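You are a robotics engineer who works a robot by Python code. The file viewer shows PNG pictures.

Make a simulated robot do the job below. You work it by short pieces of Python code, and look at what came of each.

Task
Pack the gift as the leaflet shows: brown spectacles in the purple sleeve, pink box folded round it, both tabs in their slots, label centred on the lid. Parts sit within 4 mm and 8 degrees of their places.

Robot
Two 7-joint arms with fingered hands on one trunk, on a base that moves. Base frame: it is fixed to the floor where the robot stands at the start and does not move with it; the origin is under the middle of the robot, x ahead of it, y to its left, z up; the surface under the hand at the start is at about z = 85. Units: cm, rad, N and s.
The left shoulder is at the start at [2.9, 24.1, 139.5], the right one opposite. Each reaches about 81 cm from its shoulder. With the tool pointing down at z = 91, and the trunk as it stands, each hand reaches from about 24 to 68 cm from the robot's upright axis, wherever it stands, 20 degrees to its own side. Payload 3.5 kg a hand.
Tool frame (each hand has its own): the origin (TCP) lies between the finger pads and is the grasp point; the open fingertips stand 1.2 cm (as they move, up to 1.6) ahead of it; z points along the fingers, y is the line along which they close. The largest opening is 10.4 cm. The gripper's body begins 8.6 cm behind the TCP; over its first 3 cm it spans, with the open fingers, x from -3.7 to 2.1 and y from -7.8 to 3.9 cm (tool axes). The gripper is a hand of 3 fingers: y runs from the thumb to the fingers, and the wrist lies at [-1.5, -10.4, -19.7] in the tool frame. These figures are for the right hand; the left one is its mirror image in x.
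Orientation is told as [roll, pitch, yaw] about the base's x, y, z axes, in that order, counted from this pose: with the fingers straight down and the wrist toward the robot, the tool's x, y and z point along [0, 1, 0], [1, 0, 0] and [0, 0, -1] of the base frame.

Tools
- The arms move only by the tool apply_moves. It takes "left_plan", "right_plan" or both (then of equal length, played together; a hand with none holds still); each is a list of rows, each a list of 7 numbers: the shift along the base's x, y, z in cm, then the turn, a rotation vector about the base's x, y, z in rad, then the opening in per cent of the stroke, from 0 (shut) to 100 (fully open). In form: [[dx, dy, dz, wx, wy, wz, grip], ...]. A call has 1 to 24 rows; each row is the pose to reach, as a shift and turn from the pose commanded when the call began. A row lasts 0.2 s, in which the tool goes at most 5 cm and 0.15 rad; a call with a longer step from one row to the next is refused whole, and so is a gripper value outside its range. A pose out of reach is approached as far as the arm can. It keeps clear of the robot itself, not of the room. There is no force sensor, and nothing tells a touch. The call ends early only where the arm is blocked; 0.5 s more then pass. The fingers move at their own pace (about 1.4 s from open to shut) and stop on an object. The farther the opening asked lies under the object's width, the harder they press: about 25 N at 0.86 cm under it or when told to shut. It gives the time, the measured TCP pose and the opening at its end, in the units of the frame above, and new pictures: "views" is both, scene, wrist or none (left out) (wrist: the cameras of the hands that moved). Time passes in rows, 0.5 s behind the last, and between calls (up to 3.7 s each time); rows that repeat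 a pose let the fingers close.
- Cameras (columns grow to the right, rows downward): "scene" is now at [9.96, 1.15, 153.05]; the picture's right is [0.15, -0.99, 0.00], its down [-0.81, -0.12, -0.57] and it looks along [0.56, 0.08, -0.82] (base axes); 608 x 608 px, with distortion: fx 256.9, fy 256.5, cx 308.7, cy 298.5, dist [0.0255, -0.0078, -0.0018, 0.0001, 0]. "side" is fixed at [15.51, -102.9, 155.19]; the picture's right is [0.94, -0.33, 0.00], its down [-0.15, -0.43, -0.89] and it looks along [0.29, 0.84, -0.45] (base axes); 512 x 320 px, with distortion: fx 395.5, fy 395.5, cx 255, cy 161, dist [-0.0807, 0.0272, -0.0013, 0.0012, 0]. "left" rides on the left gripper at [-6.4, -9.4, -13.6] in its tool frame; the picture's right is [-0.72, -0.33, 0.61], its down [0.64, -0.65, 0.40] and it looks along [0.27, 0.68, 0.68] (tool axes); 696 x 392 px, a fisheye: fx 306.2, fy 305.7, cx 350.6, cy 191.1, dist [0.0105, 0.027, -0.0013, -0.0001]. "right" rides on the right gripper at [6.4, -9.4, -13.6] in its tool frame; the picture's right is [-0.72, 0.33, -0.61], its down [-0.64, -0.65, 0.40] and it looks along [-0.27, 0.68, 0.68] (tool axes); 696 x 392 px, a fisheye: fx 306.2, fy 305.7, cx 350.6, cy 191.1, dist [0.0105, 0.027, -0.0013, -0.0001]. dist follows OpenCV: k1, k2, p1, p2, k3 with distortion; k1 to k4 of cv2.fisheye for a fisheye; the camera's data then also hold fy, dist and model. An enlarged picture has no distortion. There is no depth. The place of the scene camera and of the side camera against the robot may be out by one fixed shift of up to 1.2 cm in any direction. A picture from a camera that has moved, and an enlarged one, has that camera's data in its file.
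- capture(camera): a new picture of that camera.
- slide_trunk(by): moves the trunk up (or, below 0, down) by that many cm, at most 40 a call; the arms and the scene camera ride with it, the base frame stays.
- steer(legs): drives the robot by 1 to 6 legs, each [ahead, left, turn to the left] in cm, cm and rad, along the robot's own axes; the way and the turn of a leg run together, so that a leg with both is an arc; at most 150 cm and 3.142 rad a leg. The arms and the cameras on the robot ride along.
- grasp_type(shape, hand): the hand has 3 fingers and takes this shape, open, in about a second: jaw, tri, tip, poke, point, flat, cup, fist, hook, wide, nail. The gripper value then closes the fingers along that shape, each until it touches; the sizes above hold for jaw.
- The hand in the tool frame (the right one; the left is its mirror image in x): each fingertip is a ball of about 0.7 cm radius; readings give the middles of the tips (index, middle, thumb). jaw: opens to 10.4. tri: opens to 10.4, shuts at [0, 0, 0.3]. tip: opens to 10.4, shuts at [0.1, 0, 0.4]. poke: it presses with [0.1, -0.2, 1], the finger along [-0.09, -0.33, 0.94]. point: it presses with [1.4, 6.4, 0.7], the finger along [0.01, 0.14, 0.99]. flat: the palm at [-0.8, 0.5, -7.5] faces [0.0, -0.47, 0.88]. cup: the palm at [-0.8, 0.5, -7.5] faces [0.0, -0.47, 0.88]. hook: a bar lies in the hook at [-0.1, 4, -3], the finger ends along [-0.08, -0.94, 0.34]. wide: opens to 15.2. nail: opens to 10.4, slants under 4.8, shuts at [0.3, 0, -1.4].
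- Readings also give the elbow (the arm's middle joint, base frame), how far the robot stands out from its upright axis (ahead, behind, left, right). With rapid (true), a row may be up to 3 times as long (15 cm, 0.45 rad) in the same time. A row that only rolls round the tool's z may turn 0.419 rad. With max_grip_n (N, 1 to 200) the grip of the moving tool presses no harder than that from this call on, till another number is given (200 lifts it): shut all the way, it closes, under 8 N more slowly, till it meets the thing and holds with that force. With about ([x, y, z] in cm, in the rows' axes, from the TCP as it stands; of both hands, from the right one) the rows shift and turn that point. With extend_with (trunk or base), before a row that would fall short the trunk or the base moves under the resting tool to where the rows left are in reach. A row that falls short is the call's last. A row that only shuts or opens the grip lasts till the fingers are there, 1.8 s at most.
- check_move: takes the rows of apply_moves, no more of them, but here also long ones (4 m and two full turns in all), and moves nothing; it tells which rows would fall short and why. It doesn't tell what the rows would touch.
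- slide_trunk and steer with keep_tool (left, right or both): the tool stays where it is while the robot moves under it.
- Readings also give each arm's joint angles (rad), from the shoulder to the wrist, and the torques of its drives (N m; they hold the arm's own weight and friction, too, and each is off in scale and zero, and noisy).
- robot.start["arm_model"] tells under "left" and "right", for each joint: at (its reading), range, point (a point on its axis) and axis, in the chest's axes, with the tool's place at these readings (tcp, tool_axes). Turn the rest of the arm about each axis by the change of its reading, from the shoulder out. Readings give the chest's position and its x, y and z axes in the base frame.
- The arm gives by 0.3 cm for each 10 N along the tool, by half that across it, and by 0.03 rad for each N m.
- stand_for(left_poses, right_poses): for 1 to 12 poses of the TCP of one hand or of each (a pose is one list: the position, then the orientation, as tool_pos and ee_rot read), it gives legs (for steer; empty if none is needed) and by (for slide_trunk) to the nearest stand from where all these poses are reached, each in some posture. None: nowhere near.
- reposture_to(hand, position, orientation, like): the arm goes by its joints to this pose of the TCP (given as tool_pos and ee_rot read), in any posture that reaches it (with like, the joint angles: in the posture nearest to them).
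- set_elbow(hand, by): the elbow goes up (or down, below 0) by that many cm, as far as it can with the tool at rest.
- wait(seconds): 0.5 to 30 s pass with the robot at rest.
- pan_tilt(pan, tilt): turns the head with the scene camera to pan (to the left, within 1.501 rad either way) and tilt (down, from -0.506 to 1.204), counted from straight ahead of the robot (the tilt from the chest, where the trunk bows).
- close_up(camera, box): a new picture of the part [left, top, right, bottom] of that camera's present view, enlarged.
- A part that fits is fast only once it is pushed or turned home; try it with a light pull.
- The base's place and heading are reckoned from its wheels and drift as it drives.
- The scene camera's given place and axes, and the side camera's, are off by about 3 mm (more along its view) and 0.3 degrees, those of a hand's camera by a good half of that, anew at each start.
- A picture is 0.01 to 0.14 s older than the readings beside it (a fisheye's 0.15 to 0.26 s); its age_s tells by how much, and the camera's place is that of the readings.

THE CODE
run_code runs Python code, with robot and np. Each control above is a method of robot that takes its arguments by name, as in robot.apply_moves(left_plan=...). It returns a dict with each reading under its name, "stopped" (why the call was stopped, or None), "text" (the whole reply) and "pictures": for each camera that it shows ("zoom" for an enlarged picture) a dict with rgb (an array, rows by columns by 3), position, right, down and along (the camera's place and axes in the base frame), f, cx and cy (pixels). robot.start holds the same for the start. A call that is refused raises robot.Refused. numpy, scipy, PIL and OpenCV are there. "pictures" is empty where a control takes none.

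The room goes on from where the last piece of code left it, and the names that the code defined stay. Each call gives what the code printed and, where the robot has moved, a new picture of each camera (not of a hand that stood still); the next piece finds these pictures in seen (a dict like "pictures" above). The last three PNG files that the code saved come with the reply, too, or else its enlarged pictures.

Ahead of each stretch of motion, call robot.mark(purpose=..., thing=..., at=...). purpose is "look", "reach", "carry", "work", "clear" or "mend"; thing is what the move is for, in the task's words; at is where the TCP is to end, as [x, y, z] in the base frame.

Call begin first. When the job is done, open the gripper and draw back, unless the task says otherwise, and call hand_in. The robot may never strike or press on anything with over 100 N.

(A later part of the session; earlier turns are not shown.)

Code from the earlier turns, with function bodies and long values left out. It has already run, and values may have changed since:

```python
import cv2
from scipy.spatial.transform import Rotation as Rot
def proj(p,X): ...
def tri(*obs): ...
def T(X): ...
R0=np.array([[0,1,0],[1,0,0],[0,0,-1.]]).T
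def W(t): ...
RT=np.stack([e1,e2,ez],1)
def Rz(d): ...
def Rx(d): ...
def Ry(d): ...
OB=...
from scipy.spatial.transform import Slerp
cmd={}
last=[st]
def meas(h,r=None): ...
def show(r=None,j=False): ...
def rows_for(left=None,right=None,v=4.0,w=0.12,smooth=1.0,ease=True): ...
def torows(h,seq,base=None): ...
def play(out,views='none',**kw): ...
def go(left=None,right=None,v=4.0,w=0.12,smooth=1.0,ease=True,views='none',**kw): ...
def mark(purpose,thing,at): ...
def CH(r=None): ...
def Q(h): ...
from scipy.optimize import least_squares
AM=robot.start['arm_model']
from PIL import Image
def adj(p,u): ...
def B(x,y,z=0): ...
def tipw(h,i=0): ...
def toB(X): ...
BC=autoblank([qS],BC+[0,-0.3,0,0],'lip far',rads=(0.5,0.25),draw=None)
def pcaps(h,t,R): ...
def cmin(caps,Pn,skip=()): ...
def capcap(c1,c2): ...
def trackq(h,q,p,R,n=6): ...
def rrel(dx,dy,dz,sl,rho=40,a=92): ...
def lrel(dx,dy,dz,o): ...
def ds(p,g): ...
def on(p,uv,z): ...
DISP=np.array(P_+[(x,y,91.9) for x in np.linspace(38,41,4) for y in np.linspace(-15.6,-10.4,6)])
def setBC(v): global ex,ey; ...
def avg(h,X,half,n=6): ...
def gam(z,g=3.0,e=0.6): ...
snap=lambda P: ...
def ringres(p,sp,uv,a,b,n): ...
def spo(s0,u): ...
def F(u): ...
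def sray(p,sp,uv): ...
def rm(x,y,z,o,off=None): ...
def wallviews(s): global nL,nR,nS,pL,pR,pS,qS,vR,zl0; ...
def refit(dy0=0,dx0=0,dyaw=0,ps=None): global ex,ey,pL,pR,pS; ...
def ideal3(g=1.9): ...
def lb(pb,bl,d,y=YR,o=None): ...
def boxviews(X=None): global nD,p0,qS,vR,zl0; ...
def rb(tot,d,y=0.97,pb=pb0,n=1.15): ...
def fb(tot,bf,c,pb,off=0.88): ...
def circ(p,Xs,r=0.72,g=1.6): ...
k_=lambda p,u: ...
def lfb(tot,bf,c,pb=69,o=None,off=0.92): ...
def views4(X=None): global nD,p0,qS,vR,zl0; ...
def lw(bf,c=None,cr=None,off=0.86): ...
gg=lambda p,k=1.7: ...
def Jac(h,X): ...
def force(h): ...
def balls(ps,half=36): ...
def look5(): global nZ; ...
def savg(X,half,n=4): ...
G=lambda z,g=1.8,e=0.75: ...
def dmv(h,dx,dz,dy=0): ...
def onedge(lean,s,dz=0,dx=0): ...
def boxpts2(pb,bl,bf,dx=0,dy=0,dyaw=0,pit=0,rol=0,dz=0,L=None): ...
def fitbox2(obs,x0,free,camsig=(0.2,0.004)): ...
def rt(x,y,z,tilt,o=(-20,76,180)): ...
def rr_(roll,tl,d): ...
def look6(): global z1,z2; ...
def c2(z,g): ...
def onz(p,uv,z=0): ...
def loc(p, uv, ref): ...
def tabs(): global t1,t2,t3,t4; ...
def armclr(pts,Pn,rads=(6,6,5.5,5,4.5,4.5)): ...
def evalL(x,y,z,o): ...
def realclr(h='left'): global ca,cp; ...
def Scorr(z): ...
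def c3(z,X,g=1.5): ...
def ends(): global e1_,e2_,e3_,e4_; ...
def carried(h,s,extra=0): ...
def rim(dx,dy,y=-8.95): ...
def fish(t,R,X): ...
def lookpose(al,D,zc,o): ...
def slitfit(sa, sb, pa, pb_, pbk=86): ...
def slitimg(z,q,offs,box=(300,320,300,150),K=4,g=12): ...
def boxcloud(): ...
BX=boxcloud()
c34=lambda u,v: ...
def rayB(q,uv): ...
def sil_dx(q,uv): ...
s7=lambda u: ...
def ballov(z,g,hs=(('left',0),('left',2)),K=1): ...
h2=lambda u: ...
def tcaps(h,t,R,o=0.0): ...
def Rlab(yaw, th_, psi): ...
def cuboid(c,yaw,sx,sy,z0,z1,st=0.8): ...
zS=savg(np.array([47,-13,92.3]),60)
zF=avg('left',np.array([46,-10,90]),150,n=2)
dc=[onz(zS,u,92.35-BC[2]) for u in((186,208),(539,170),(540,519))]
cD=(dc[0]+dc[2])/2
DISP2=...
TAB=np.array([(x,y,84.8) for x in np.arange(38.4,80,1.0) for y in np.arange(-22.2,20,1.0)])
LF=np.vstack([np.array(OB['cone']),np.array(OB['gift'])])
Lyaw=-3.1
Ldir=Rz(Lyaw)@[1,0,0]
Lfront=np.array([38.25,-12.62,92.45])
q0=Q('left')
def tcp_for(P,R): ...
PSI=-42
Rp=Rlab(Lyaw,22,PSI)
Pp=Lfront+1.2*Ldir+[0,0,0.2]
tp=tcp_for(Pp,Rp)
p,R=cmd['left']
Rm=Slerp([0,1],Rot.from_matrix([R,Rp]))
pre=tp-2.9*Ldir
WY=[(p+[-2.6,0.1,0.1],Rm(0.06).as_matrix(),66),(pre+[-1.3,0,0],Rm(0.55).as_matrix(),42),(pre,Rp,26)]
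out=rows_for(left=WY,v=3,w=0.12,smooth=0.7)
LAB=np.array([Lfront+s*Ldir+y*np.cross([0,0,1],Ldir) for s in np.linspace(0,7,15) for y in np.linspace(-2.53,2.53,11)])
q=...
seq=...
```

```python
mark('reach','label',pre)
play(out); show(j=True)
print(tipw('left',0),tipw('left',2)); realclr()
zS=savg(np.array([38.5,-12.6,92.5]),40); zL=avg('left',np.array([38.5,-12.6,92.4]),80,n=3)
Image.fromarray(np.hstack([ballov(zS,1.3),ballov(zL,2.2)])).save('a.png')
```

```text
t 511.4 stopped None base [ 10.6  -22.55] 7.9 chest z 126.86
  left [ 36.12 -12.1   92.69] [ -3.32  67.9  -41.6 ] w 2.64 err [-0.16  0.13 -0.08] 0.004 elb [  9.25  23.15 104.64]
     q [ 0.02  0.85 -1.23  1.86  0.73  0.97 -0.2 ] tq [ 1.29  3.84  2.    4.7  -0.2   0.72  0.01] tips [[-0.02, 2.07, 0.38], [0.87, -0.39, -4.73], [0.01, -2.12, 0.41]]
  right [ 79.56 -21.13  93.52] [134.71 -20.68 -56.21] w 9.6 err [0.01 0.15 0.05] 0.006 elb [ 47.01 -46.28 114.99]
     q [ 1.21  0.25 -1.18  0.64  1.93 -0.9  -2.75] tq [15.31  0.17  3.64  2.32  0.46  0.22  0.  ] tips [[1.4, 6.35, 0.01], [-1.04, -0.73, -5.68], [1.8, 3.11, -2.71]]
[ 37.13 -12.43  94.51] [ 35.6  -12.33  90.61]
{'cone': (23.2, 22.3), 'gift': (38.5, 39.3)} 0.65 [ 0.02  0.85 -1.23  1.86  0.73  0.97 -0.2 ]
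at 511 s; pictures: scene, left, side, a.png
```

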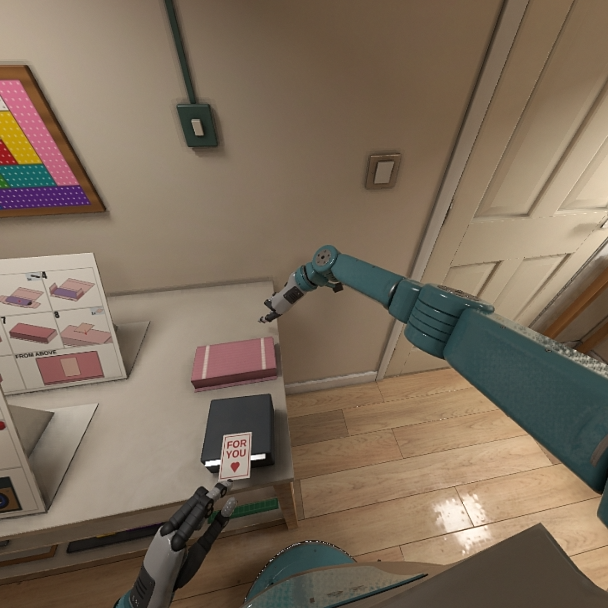

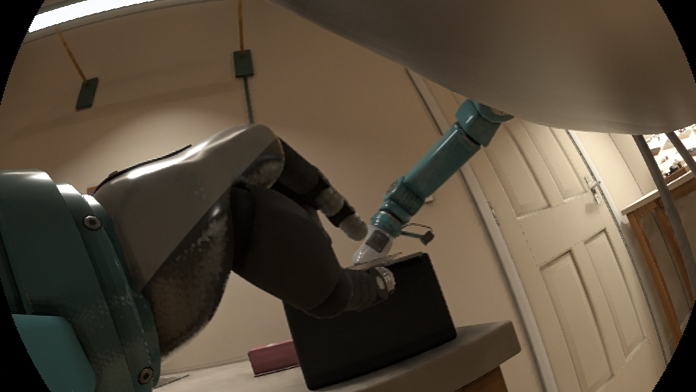

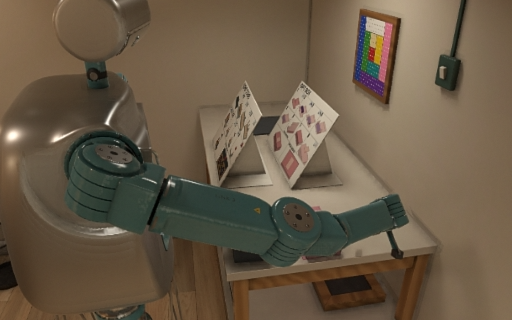

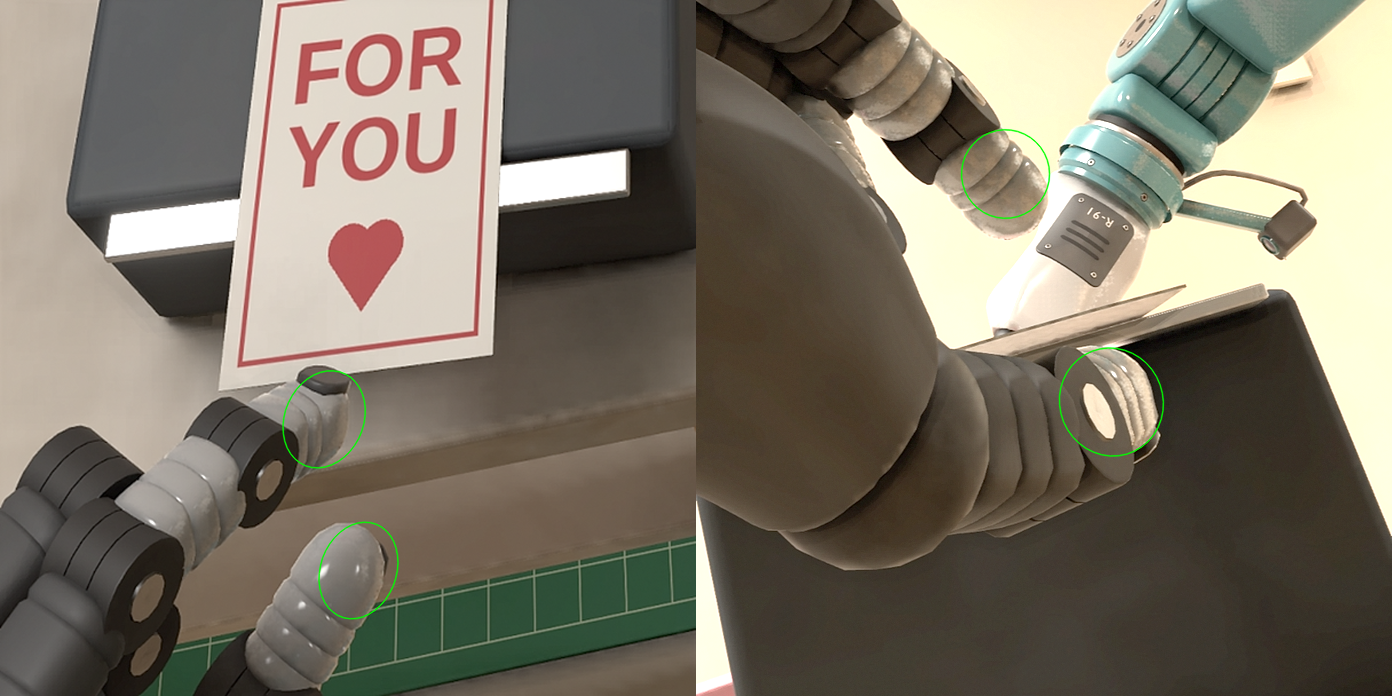

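```python
X,r=tri(k_(zS,(492,354)),k_(zL,(490,286))); print(T(X),r)
FL_=onz(zS,(219,391),T(X)[2]-BC[2]); FR_=onz(zS,(492,354),T(X)[2]-BC[2]); print(FL_,FR_)
mid=(tipw('left',0)+tipw('left',2))/2+[0.0,0.2,0]
want=(FL_+FR_)/2+1.25*Ldir+[0,0,0.15]; print(mid,want,want-mid)
```

```text
[ 38.15 -15.08  92.21] [0.06 0.06]
[38.44 -9.98 92.21] [ 38.17 -15.03  92.21]
[ 36.36 -12.18  92.56] [ 39.55 -12.57  92.36] [ 3.19 -0.39 -0.2 ]
at 511 s; pictures: none, as the robot has not moved
```

```python
p,R=cmd['left']; tp=p+np.array([3.08,-0.35,-0.05]); mark('reach','label',tp)
go(left=[(tp,R,26)],v=1.2)
print(tipw('left',0),tipw('left',2))
zS=savg(np.array([39.5,-12.6,92.5]),36); zL=avg('left',np.array([39.5,-12.6,92.4]),70,n=3)
Image.fromarray(np.hstack([ballov(zS,1.3),ballov(zL,2.2)])).save('a.png')
```

```text
t 512.7 stopped None base [ 10.6  -22.55] 7.9 chest z 126.86
  left [ 39.15 -12.45  92.7 ] [ -3.43  67.9  -41.48] w 2.64 err [-0.21  0.13 -0.02] 0.005 elb [ 10.77  22.27 103.92]
  right [ 79.56 -21.13  93.52] [134.71 -20.68 -56.21] w 9.6 err [0.01 0.15 0.05] 0.006 elb [ 47.01 -46.28 114.99]
[ 40.16 -12.78  94.52] [ 38.63 -12.68  90.62]
at 513 s; pictures: scene, left, side, a.png
```

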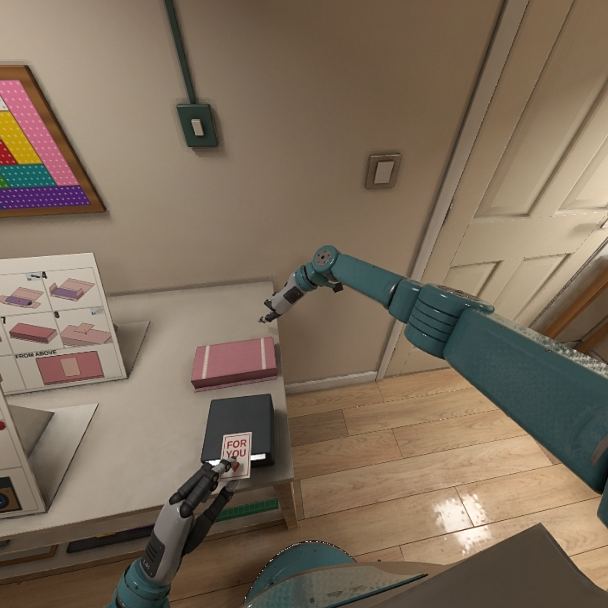

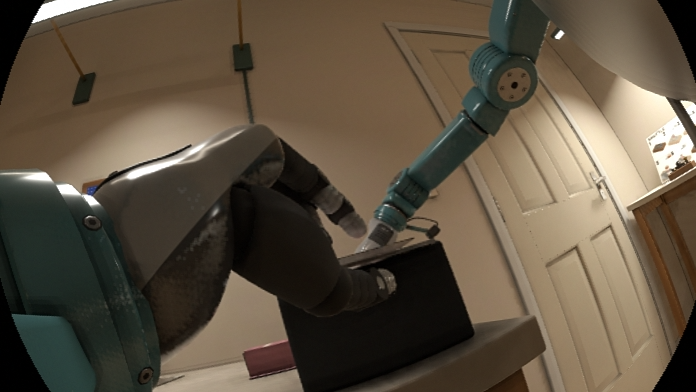

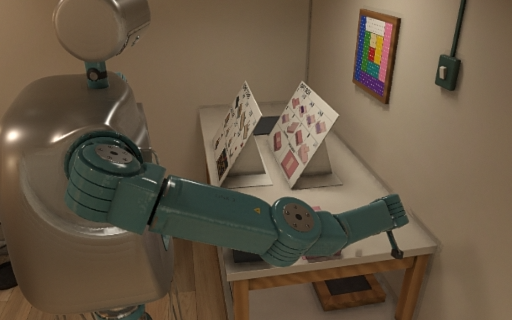

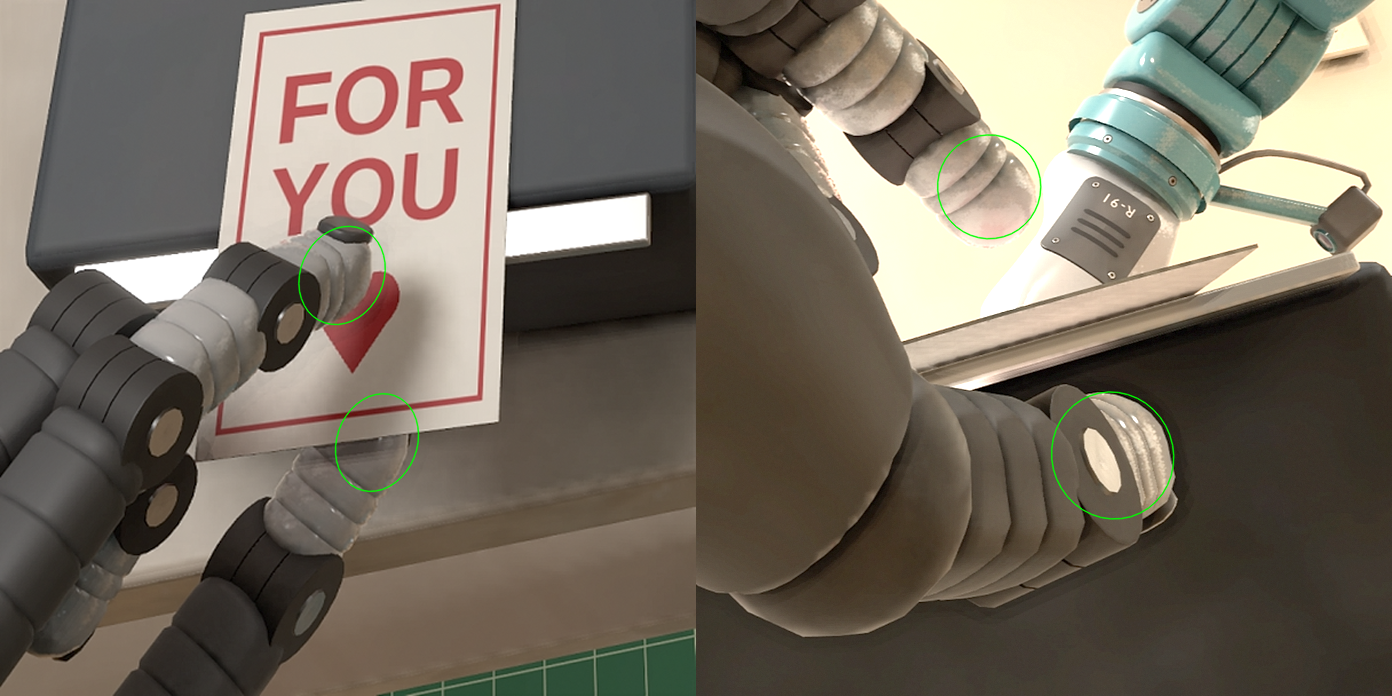

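```python
p,R=cmd['left']; mark('reach','label',p)
play({'left':[(p,R,0),(p,R,0)]},max_grip_n=12); show(j=True)
print(tipw('left',0),tipw('left',2))
zS=savg(np.array([40.5,-12.6,92.5]),36); zL=avg('left',np.array([39.5,-12.6,92.4]),70,n=3)
Image.fromarray(np.hstack([ballov(zS,1.3),ballov(zL,2.2)])).save('a.png')
```

```text
t 515.0 stopped None base [ 10.6  -22.55] 7.9 chest z 126.86
  left [ 39.25 -12.39  92.73] [ -3.43  68.12 -41.54] w 0.0 err [-0.11  0.19  0.01] 0.004 elb [ 10.77  22.27 103.92]
     q [ 0.08  0.81 -1.21  1.83  0.75  0.92 -0.16] tq [ 1.96  4.69  2.19  3.81 -0.09  0.59 -0.02] tips [[-0.18, 0.56, 0.38], [0.91, -0.33, -5.42], [-0.09, -0.48, 0.2]]
  right [ 79.56 -21.13  93.52] [134.71 -20.68 -56.21] w 9.6 err [0.01 0.15 0.05] 0.006 elb [ 47.01 -46.28 114.99]
     q [ 1.21  0.25 -1.18  0.64  1.93 -0.9  -2.75] tq [15.4   0.2   3.62  2.27  0.46  0.2   0.01] tips [[1.4, 6.35, 0.01], [-1.04, -0.73, -5.68], [1.8, 3.11, -2.71]]
[ 39.59 -12.8   93.19] [ 39.14 -12.59  92.25]
at 515 s; pictures: scene, left, side, a.png
```

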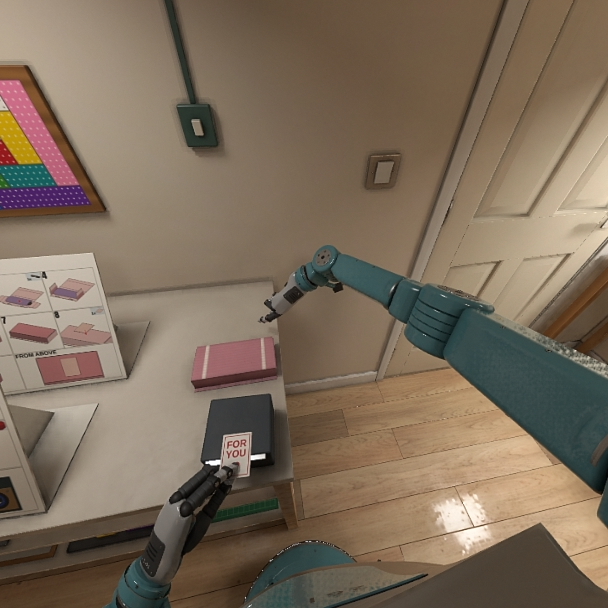

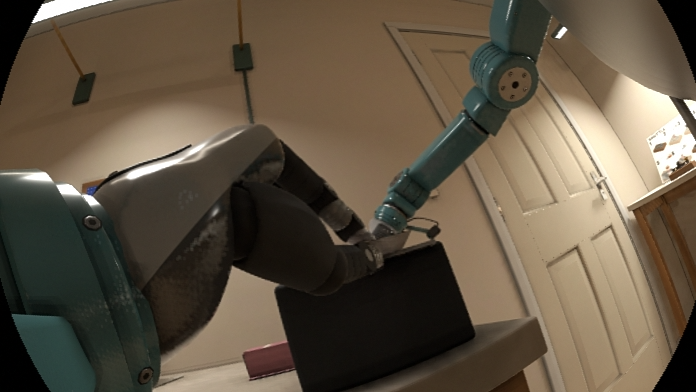

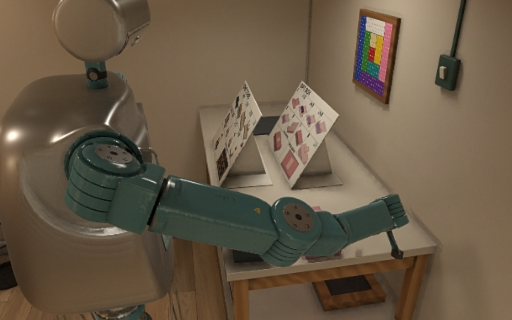

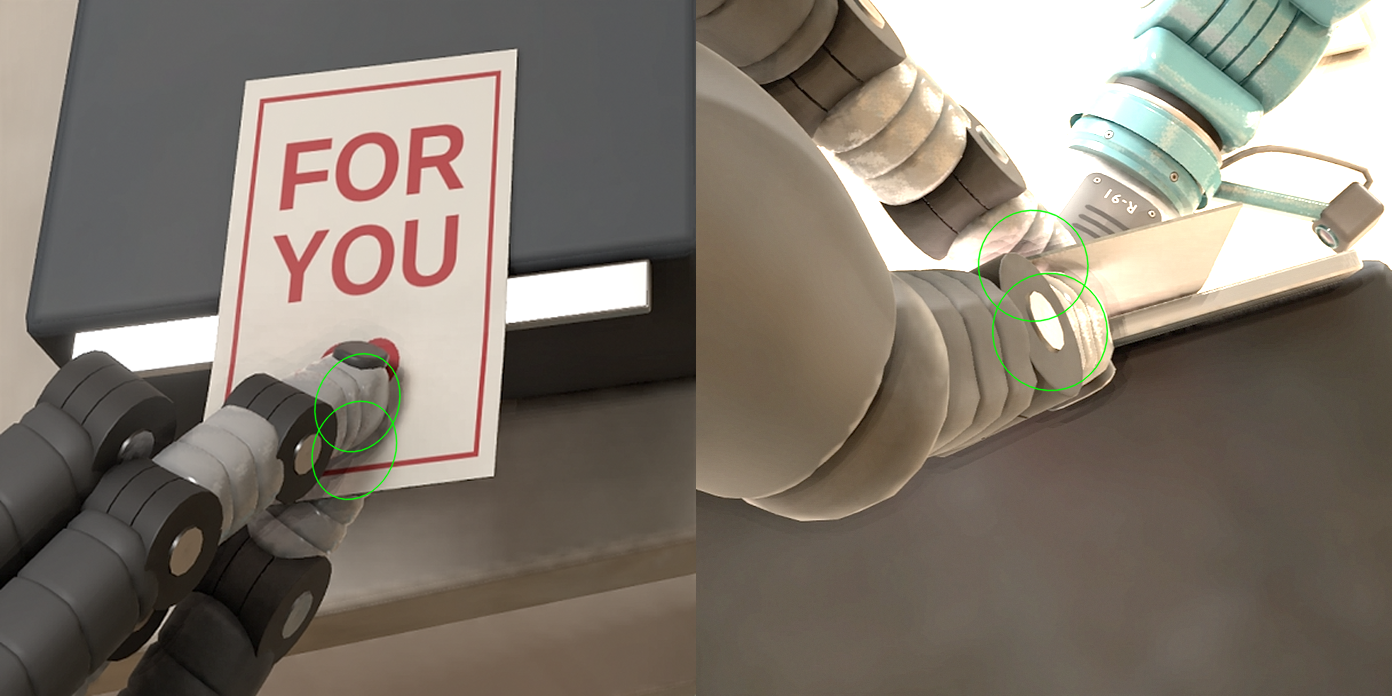

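```python
p,R=cmd['left']; P0=p+R@[0,0,0.42]
Ra=Rlab(Lyaw,36,PSI); Rb=Rlab(Lyaw,48,PSI)
Pa=P0+0.62*Ldir+[0,0,1.5]; Pb=P0+1.8*Ldir+[0,0,3.6]
mark('work','label',tcp_for(Pb,Rb))
go(left=[(tcp_for(Pa,Ra),Ra,0),(tcp_for(Pb,Rb),Rb,0)],v=0.5,w=0.06)
print(last[0]['left_fingertips'])
zS=savg(np.array([42.5,-12.6,94]),36); zL=avg('left',np.array([42.5,-12.6,94]),80,n=3)
Image.fromarray(np.hstack([G(zS,1.3),G(zL,2.2)])).save('a.png')
```

```text
t 517.8 stopped None base [ 10.6  -22.55] 7.9 chest z 126.86
  left [ 41.11 -12.61  96.47] [ -3.61  42.4  -41.77] w 0.0 err [-0.13  0.07  0.04] 0.010 elb [  7.72  23.8  105.56]
  right [ 79.56 -21.13  93.52] [134.71 -20.68 -56.21] w 9.6 err [0.01 0.15 0.05] 0.006 elb [ 47.01 -46.28 114.99]
[[-0.18, 0.56, 0.38], [0.87, -0.32, -5.82], [-0.02, -0.39, 0.2]]
at 518 s; pictures: scene, left, side, a.png
```

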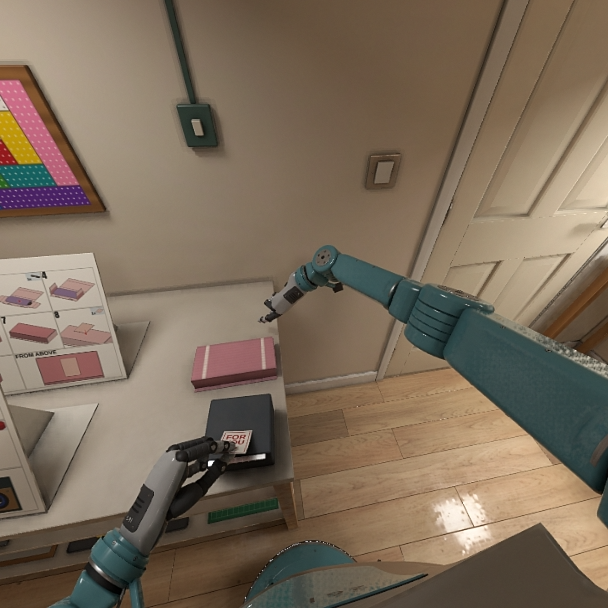

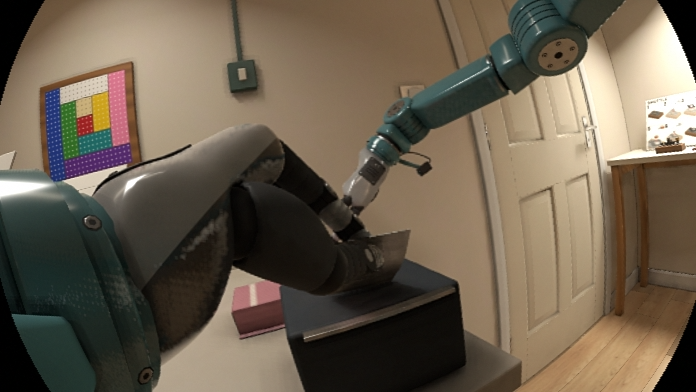

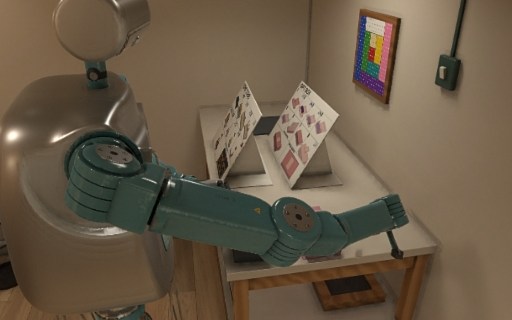

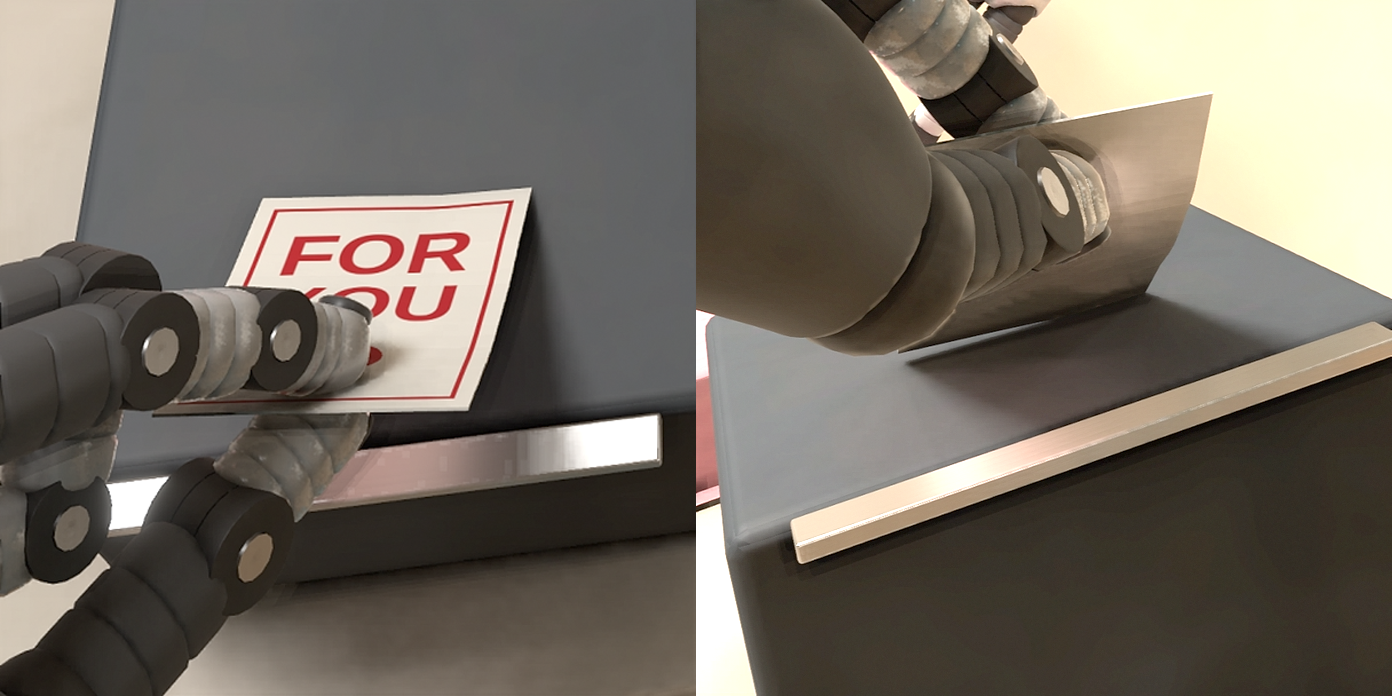

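```python
Rc=Rlab(Lyaw+2,50,PSI); Pc=Pb+1.6*Ldir+[0,0,2.6]
mark('work','label',tcp_for(Pc,Rc))
go(left=[(tcp_for(Pc,Rc),Rc,0)],v=0.8,w=0.06)
print(last[0]['left_fingertips'])
zS=savg(np.array([44,-12.6,97]),36); zL=avg('left',np.array([44,-12.6,97]),80,n=3)
Image.fromarray(np.hstack([G(zS,1.3),G(zL,2.2)])).save('a.png')
```

```text
t 519.3 stopped None base [ 10.6  -22.55] 7.9 chest z 126.86
  left [ 42.73 -12.77  99.11] [ -1.14  40.05 -42.17] w 0.0 err [-0.1   0.    0.07] 0.004 elb [ 10.75  24.75 106.5 ]
  right [ 79.57 -21.13  93.52] [134.71 -20.68 -56.21] w 9.6 err [0.02 0.15 0.05] 0.006 elb [ 47.01 -46.28 114.99]
[[-0.19, 0.48, 0.41], [0.87, -0.32, -5.82], [-0.02, -0.39, 0.2]]
at 519 s; pictures: scene, left, side, a.png
```

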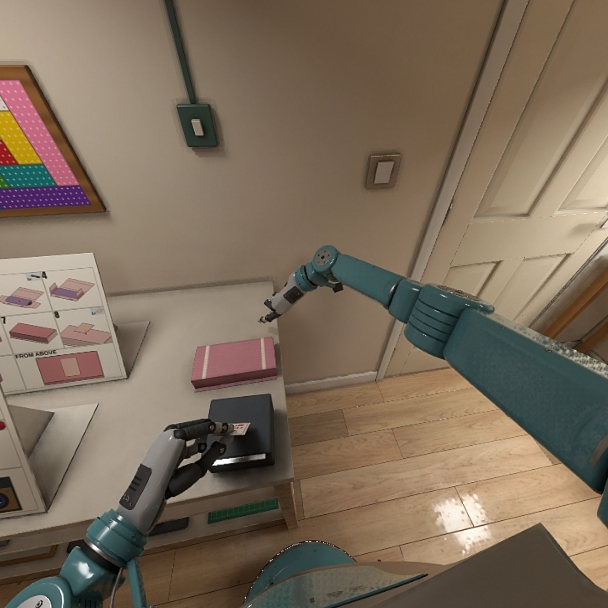

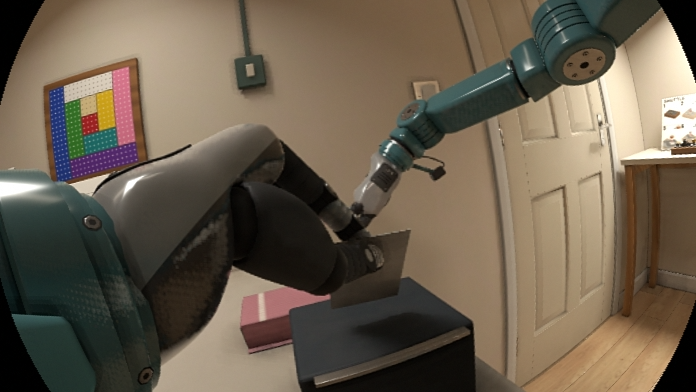

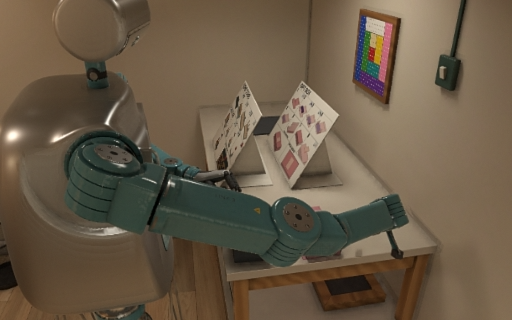

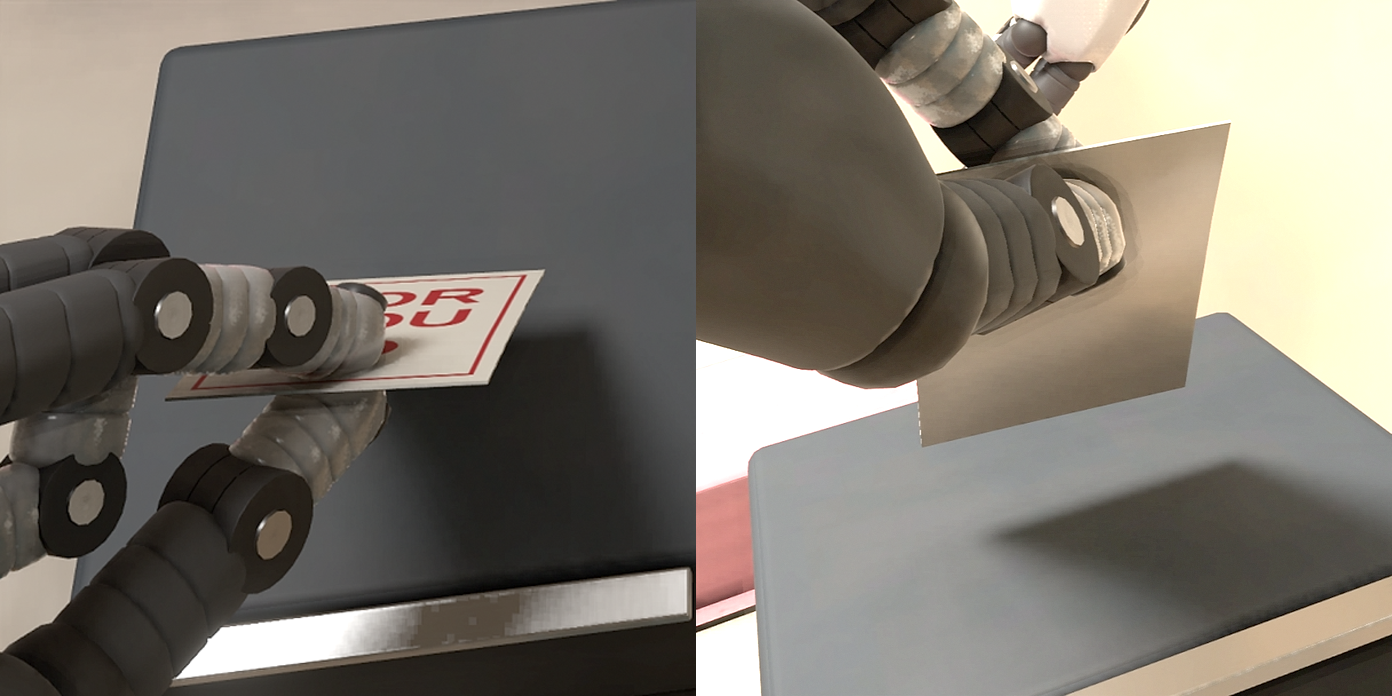

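```python
LW,LL=5.05,7.07
LCN={'nl':(0,LW/2,0),'nr':(0,-LW/2,0),'fr':(LL,-LW/2,0),'fl':(LL,LW/2,0)}
def fitlab(obs,P0,R0_,camsig=(0.15,0.003)):
    def un(u): return P0+u[:3],Rot.from_rotvec(u[3:6]).as_matrix()@R0_,[adj(p,u[6+6*i:12+6*i]) for i,(p,_) in enumerate(obs)]
    def F(u):
        P,R,ps=un(u); o=[]
        for p,(_,ob) in zip(ps,obs):
            X=W(np.array([P+R@LCN[k] for k in ob])); uv=np.array([k_(p,v)[1] for v in ob.values()])
            o.append(((proj(p,X)-uv)*np.linalg.norm(X-p['position'],axis=1)[:,None]/p['f']/0.04).ravel())
        return np.concatenate(o+[(u[6:].reshape(-1,6)/np.repeat(camsig,3)).ravel()])
    s=least_squares(F,np.zeros(6+6*len(obs))+1e-6,x_scale='jac'); P,R,ps=un(s.x); print('res',(s.fun[:-6*len(obs)]*0.04).round(2),'cams',s.x[6:].reshape(-1,6)[:,:3].round(2)); return P,R,ps
t,R=meas('left'); Rl0=Rz(Lyaw+2)@Ry(50)
Pl,Rl,_=fitlab([(zS,{'nl':(165,400),'nr':(487,384),'fr':(545,269)}),(zL,{'nr':(534,123),'fr':(489,387),'fl':(226,446)})],t+R@[0,0,0.42]-1.2*Rl0[:,0],Rl0)
print('near mid',Pl,'yaw,pitch,roll',Rot.from_matrix(Rl).as_euler('ZYX',degrees=True).round(1))
for k,v_ in LCN.items(): print(k,Pl+Rl@v_)
Pin=(tipw('left',0)+tipw('left',2))/2; print('pinch in label',Rl.T@(Pin-Pl))
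HL=(R.T@(Pl-t),R.T@Rl)
```

```text
res [ 0.    0.   -0.01 -0.01  0.01  0.01  0.01  0.01  0.01 -0.01 -0.02  0.  ] cams [[ 0.   -0.07 -0.01]
 [-0.    0.07  0.01]]
near mid [ 42.38 -13.    99.89] yaw,pitch,roll [-1.4 54.7  5.4]
nl [ 42.64 -10.49 100.02]
nr [ 42.13 -15.5   99.75]
fr [ 46.21 -15.6   93.98]
fl [ 46.72 -10.59  94.25]
pinch in label [ 0.99 -0.06 -0.1 ]
at 519 s; pictures: none, as the robot has not moved
```

```python
def toolfor(Pn,Rl):  # label near-edge middle and label axes -> TCP pose
    R=Rl@HL[1].T; return Pn-R@HL[0],R
def bow(th0,k,n=6):
    seg=LL/n; th=np.full(n,np.radians(th0))
    for _ in range(200):
        x=np.cumsum(seg*np.cos(th)); arm=x[-1]-x[:-1]; th=0.5*th+0.5*(np.radians(th0)-np.r_[0,np.cumsum(k*arm)])
    return (seg*np.cos(th)).sum(),(seg*np.sin(th)).sum(),np.degrees(th)
XF=0.18+LL/2; ZL=3.2
def laypose(th0,k,dx=0,dy=0,dz=0,dyaw=0,rol=0):
    D,h_,_=bow(th0,k); Rl=Rz(BC[3]+dyaw)@Ry(th0)@Rx(rol); return toolfor(B(XF+dx,dy,ZL+dz)-D*(Rz(BC[3]+dyaw)@[1,0,0])+[0,0,h_],Rl)
cp,ca=CH()
for th0 in(48,52,56,60):
    for k in(0,0.03,0.04,0.05,0.06):
        D,h_,ths=bow(th0,k)
        if ths[-1]<-3: continue
        t,R=laypose(th0,k); c=tcaps('left',t,R,0.3); q,e,m,pts,_=trackq('left',Q('left'),t,R,n=4)
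        print(th0,k,'D %.2f h %.2f tip %.0f'%(D,h_,ths[-1]),'disp',*cmin(c,DISP2),'box',*cmin(c,BX),'tab',*cmin(c,TAB),'arm',armclr(pts,TAB),armclr(pts,LF),'RH',capcap(c,pcaps('right',*cmd['right']))[0],'e %.2f'%e)
print(toB(tipw('right')))
```

```text
48 0 D 4.73 h 5.25 tip 48 disp 1.0 cam box 2.4 t2 tab 4.7 wrist arm 4.2 13.4 RH 9.9 e 0.00
48 0.03 D 5.95 h 3.63 tip 21 disp -0.6 cam box 0.8 t2 tab 3.1 wrist arm 2.6 13.5 RH 10.7 e 0.00
48 0.04 D 6.26 h 2.84 tip 9 disp -1.4 cam box 0.0 t2 tab 2.4 wrist arm 1.8 10.0 RH 11.0 e 0.00
48 0.05 D 6.43 h 2.05 tip -2 disp -1.8 cam box -0.6 t2 tab 1.6 wrist arm 1.0 10.0 RH 11.2 e 0.00
52 0 D 4.35 h 5.57 tip 52 disp 2.5 cam box 2.9 t2 tab 6.2 t2 arm 5.8 12.8 RH 9.7 e 0.00
52 0.03 D 5.64 h 4.11 tip 26 disp 1.1 cam box 1.4 t2 tab 4.8 t2 arm 4.3 13.4 RH 10.5 e 0.00
52 0.04 D 6.01 h 3.35 tip 14 disp 0.3 cam box 0.6 t2 tab 4.0 t2 arm 3.5 13.4 RH 10.8 e 0.00
52 0.05 D 6.26 h 2.54 tip 3 disp -0.5 cam box -0.1 t2 tab 3.2 t2 arm 2.7 13.4 RH 11.1 e 0.00
56 0 D 3.95 h 5.86 tip 56 disp 4.0 cam box 3.3 t2 tab 6.7 t2 arm 7.0 11.1 RH 9.5 e 0.00
56 0.03 D 5.27 h 4.59 tip 31 disp 2.7 cam box 2.1 t2 tab 5.4 t2 arm 5.7 11.8 RH 10.2 e 0.00
56 0.04 D 5.72 h 3.86 tip 20 disp 2.0 cam box 1.3 t2 tab 4.7 t2 arm 5.0 12.2 RH 10.6 e 0.00
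56 0.05 D 6.04 h 3.04 tip 8 disp 1.1 cam box 0.5 t2 tab 3.9 t2 arm 4.1 12.7 RH 10.9 e 0.00
60 0 D 3.54 h 6.12 tip 60 disp 4.9 wrist box 3.7 t3 tab 7.0 t3 arm 8.1 10.0 RH 9.3 e 0.00
60 0.03 D 4.85 h 5.05 tip 37 disp 3.7 t1 box 2.6 t3 tab 5.9 t3 arm 7.0 10.6 RH 10.0 e 0.00
60 0.04 D 5.36 h 4.37 tip 26 disp 2.9 t1 box 1.9 t3 tab 5.3 t3 arm 6.3 10.8 RH 10.3 e 0.00
60 0.05 D 5.77 h 3.56 tip 13 disp 2.3 t1 box 1.1 t3 tab 4.5 t3 arm 5.5 11.1 RH 10.7 e 0.00
60 0.06 D 6.03 h 2.73 tip 1 disp 1.8 t1 box 0.3 t3 tab 3.6 t3 arm 4.7 11.4 RH 10.9 e 0.00
[10.02 -7.09  5.22]
at 519 s; pictures: none, as the robot has not moved
```

```python
th,Rh=None,None
del th,Rh
th=np.arctan2(RT[1,0],RT[0,0])
tH,RH_=laypose(56,0,dz=1.1); p,R=cmd['left']; Rm=Slerp([0,1],Rot.from_matrix([R,RH_]))
WY=[(p+[9,0.9,0.5],Rm(0.5).as_matrix(),0),(tH+[-3.0,0,3.6],Rm(0.95).as_matrix(),0),(tH,RH_,0)]
out=rows_for(left=WY,v=2.4,w=0.08,smooth=1.2); q=Q('left'); ok=True
for t,R_,g in out['left']:
    q,e,m,pts,_=trackq('left',q,t,R_,n=1); c=tcaps('left',t,R_,0); Pn=t+R_@HL[0]; Rl_=R_@HL[1]; far=[('lab',Pn+Rl_@LCN['fl'],Pn+Rl_@LCN['fr'],0)]
    v_=(cmin(c,DISP2)[0],cmin(far,DISP2)[0],cmin(far,BX)[0],armclr(pts,LF)); ok&=min(v_)>0.9; print(t.round(1),*v_)
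print(ok,np.degrees(th))
```

```text
[ 43.6 -12.7  99.1] 5.1 1.6 14.1 22.9
[ 45.1 -12.5  99.2] 5.2 1.6 12.8 22.0
[ 47.3 -12.3  99.3] 5.3 1.8 11.1 20.6
[ 49.4 -12.1  99.3] 5.4 1.9 9.4 19.2
[ 51.6 -11.9  99.3] 5.3 3.3 7.9 17.8
[ 53.8 -11.6  99.1] 5.2 5.1 6.6 16.5
[ 55.9 -11.3  98.9] 4.9 7.1 5.7 15.1
[ 58.  -11.1  98.5] 5.1 9.0 5.3 13.9
[ 60.  -10.8  98. ] 5.0 11.0 4.8 12.8
[ 61.9 -10.7  97.1] 4.9 12.8 3.9 11.8
[ 63.5 -10.6  95.9] 5.0 14.4 2.7 11.2
[ 64.6 -10.6  94.9] 5.1 15.4 1.6 10.9
[ 65.1 -10.5  94.3] 4.9 16.0 1.2 10.8
True -9.0
at 519 s; pictures: none, as the robot has not moved
```

```python
mark('carry','label',tH)
play(out); show()
def labviews():
    global zS,zL,zR
    zS=savg(B(0.5,0,4),50); zL=avg('left',B(2.5,0,4),100,n=3); zR=avg('right',B(2,-1,4.5),85,n=3)
    Image.fromarray(cv2.resize(gam(zS,1.4,0.75),(1392,1392),interpolation=cv2.INTER_CUBIC)).save('a.png')
    Image.fromarray(cv2.resize(gam(zL,2.0,0.75),(1392,1392),interpolation=cv2.INTER_CUBIC)).save('b.png')
    Image.fromarray(cv2.resize(gam(zR,2.0,0.75),(1392,1392),interpolation=cv2.INTER_CUBIC)).save('c.png')
labviews()
```

```text
t 522.3 stopped None base [ 10.6  -22.55] 7.9 chest z 126.8
  left [ 65.06 -10.49  94.28] [  7.28  38.62 -45.72] w 0.04 err [-0.04  0.05 -0.05] 0.006 elb [ 22.9   16.05 101.41]
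  right [ 79.57 -21.13  93.52] [134.71 -20.68 -56.21] w 9.6 err [0.02 0.15 0.05] 0.006 elb [ 47.11 -46.43 115.11]
at 522 s; pictures: scene, left, side, a.png, b.png, c.png
```

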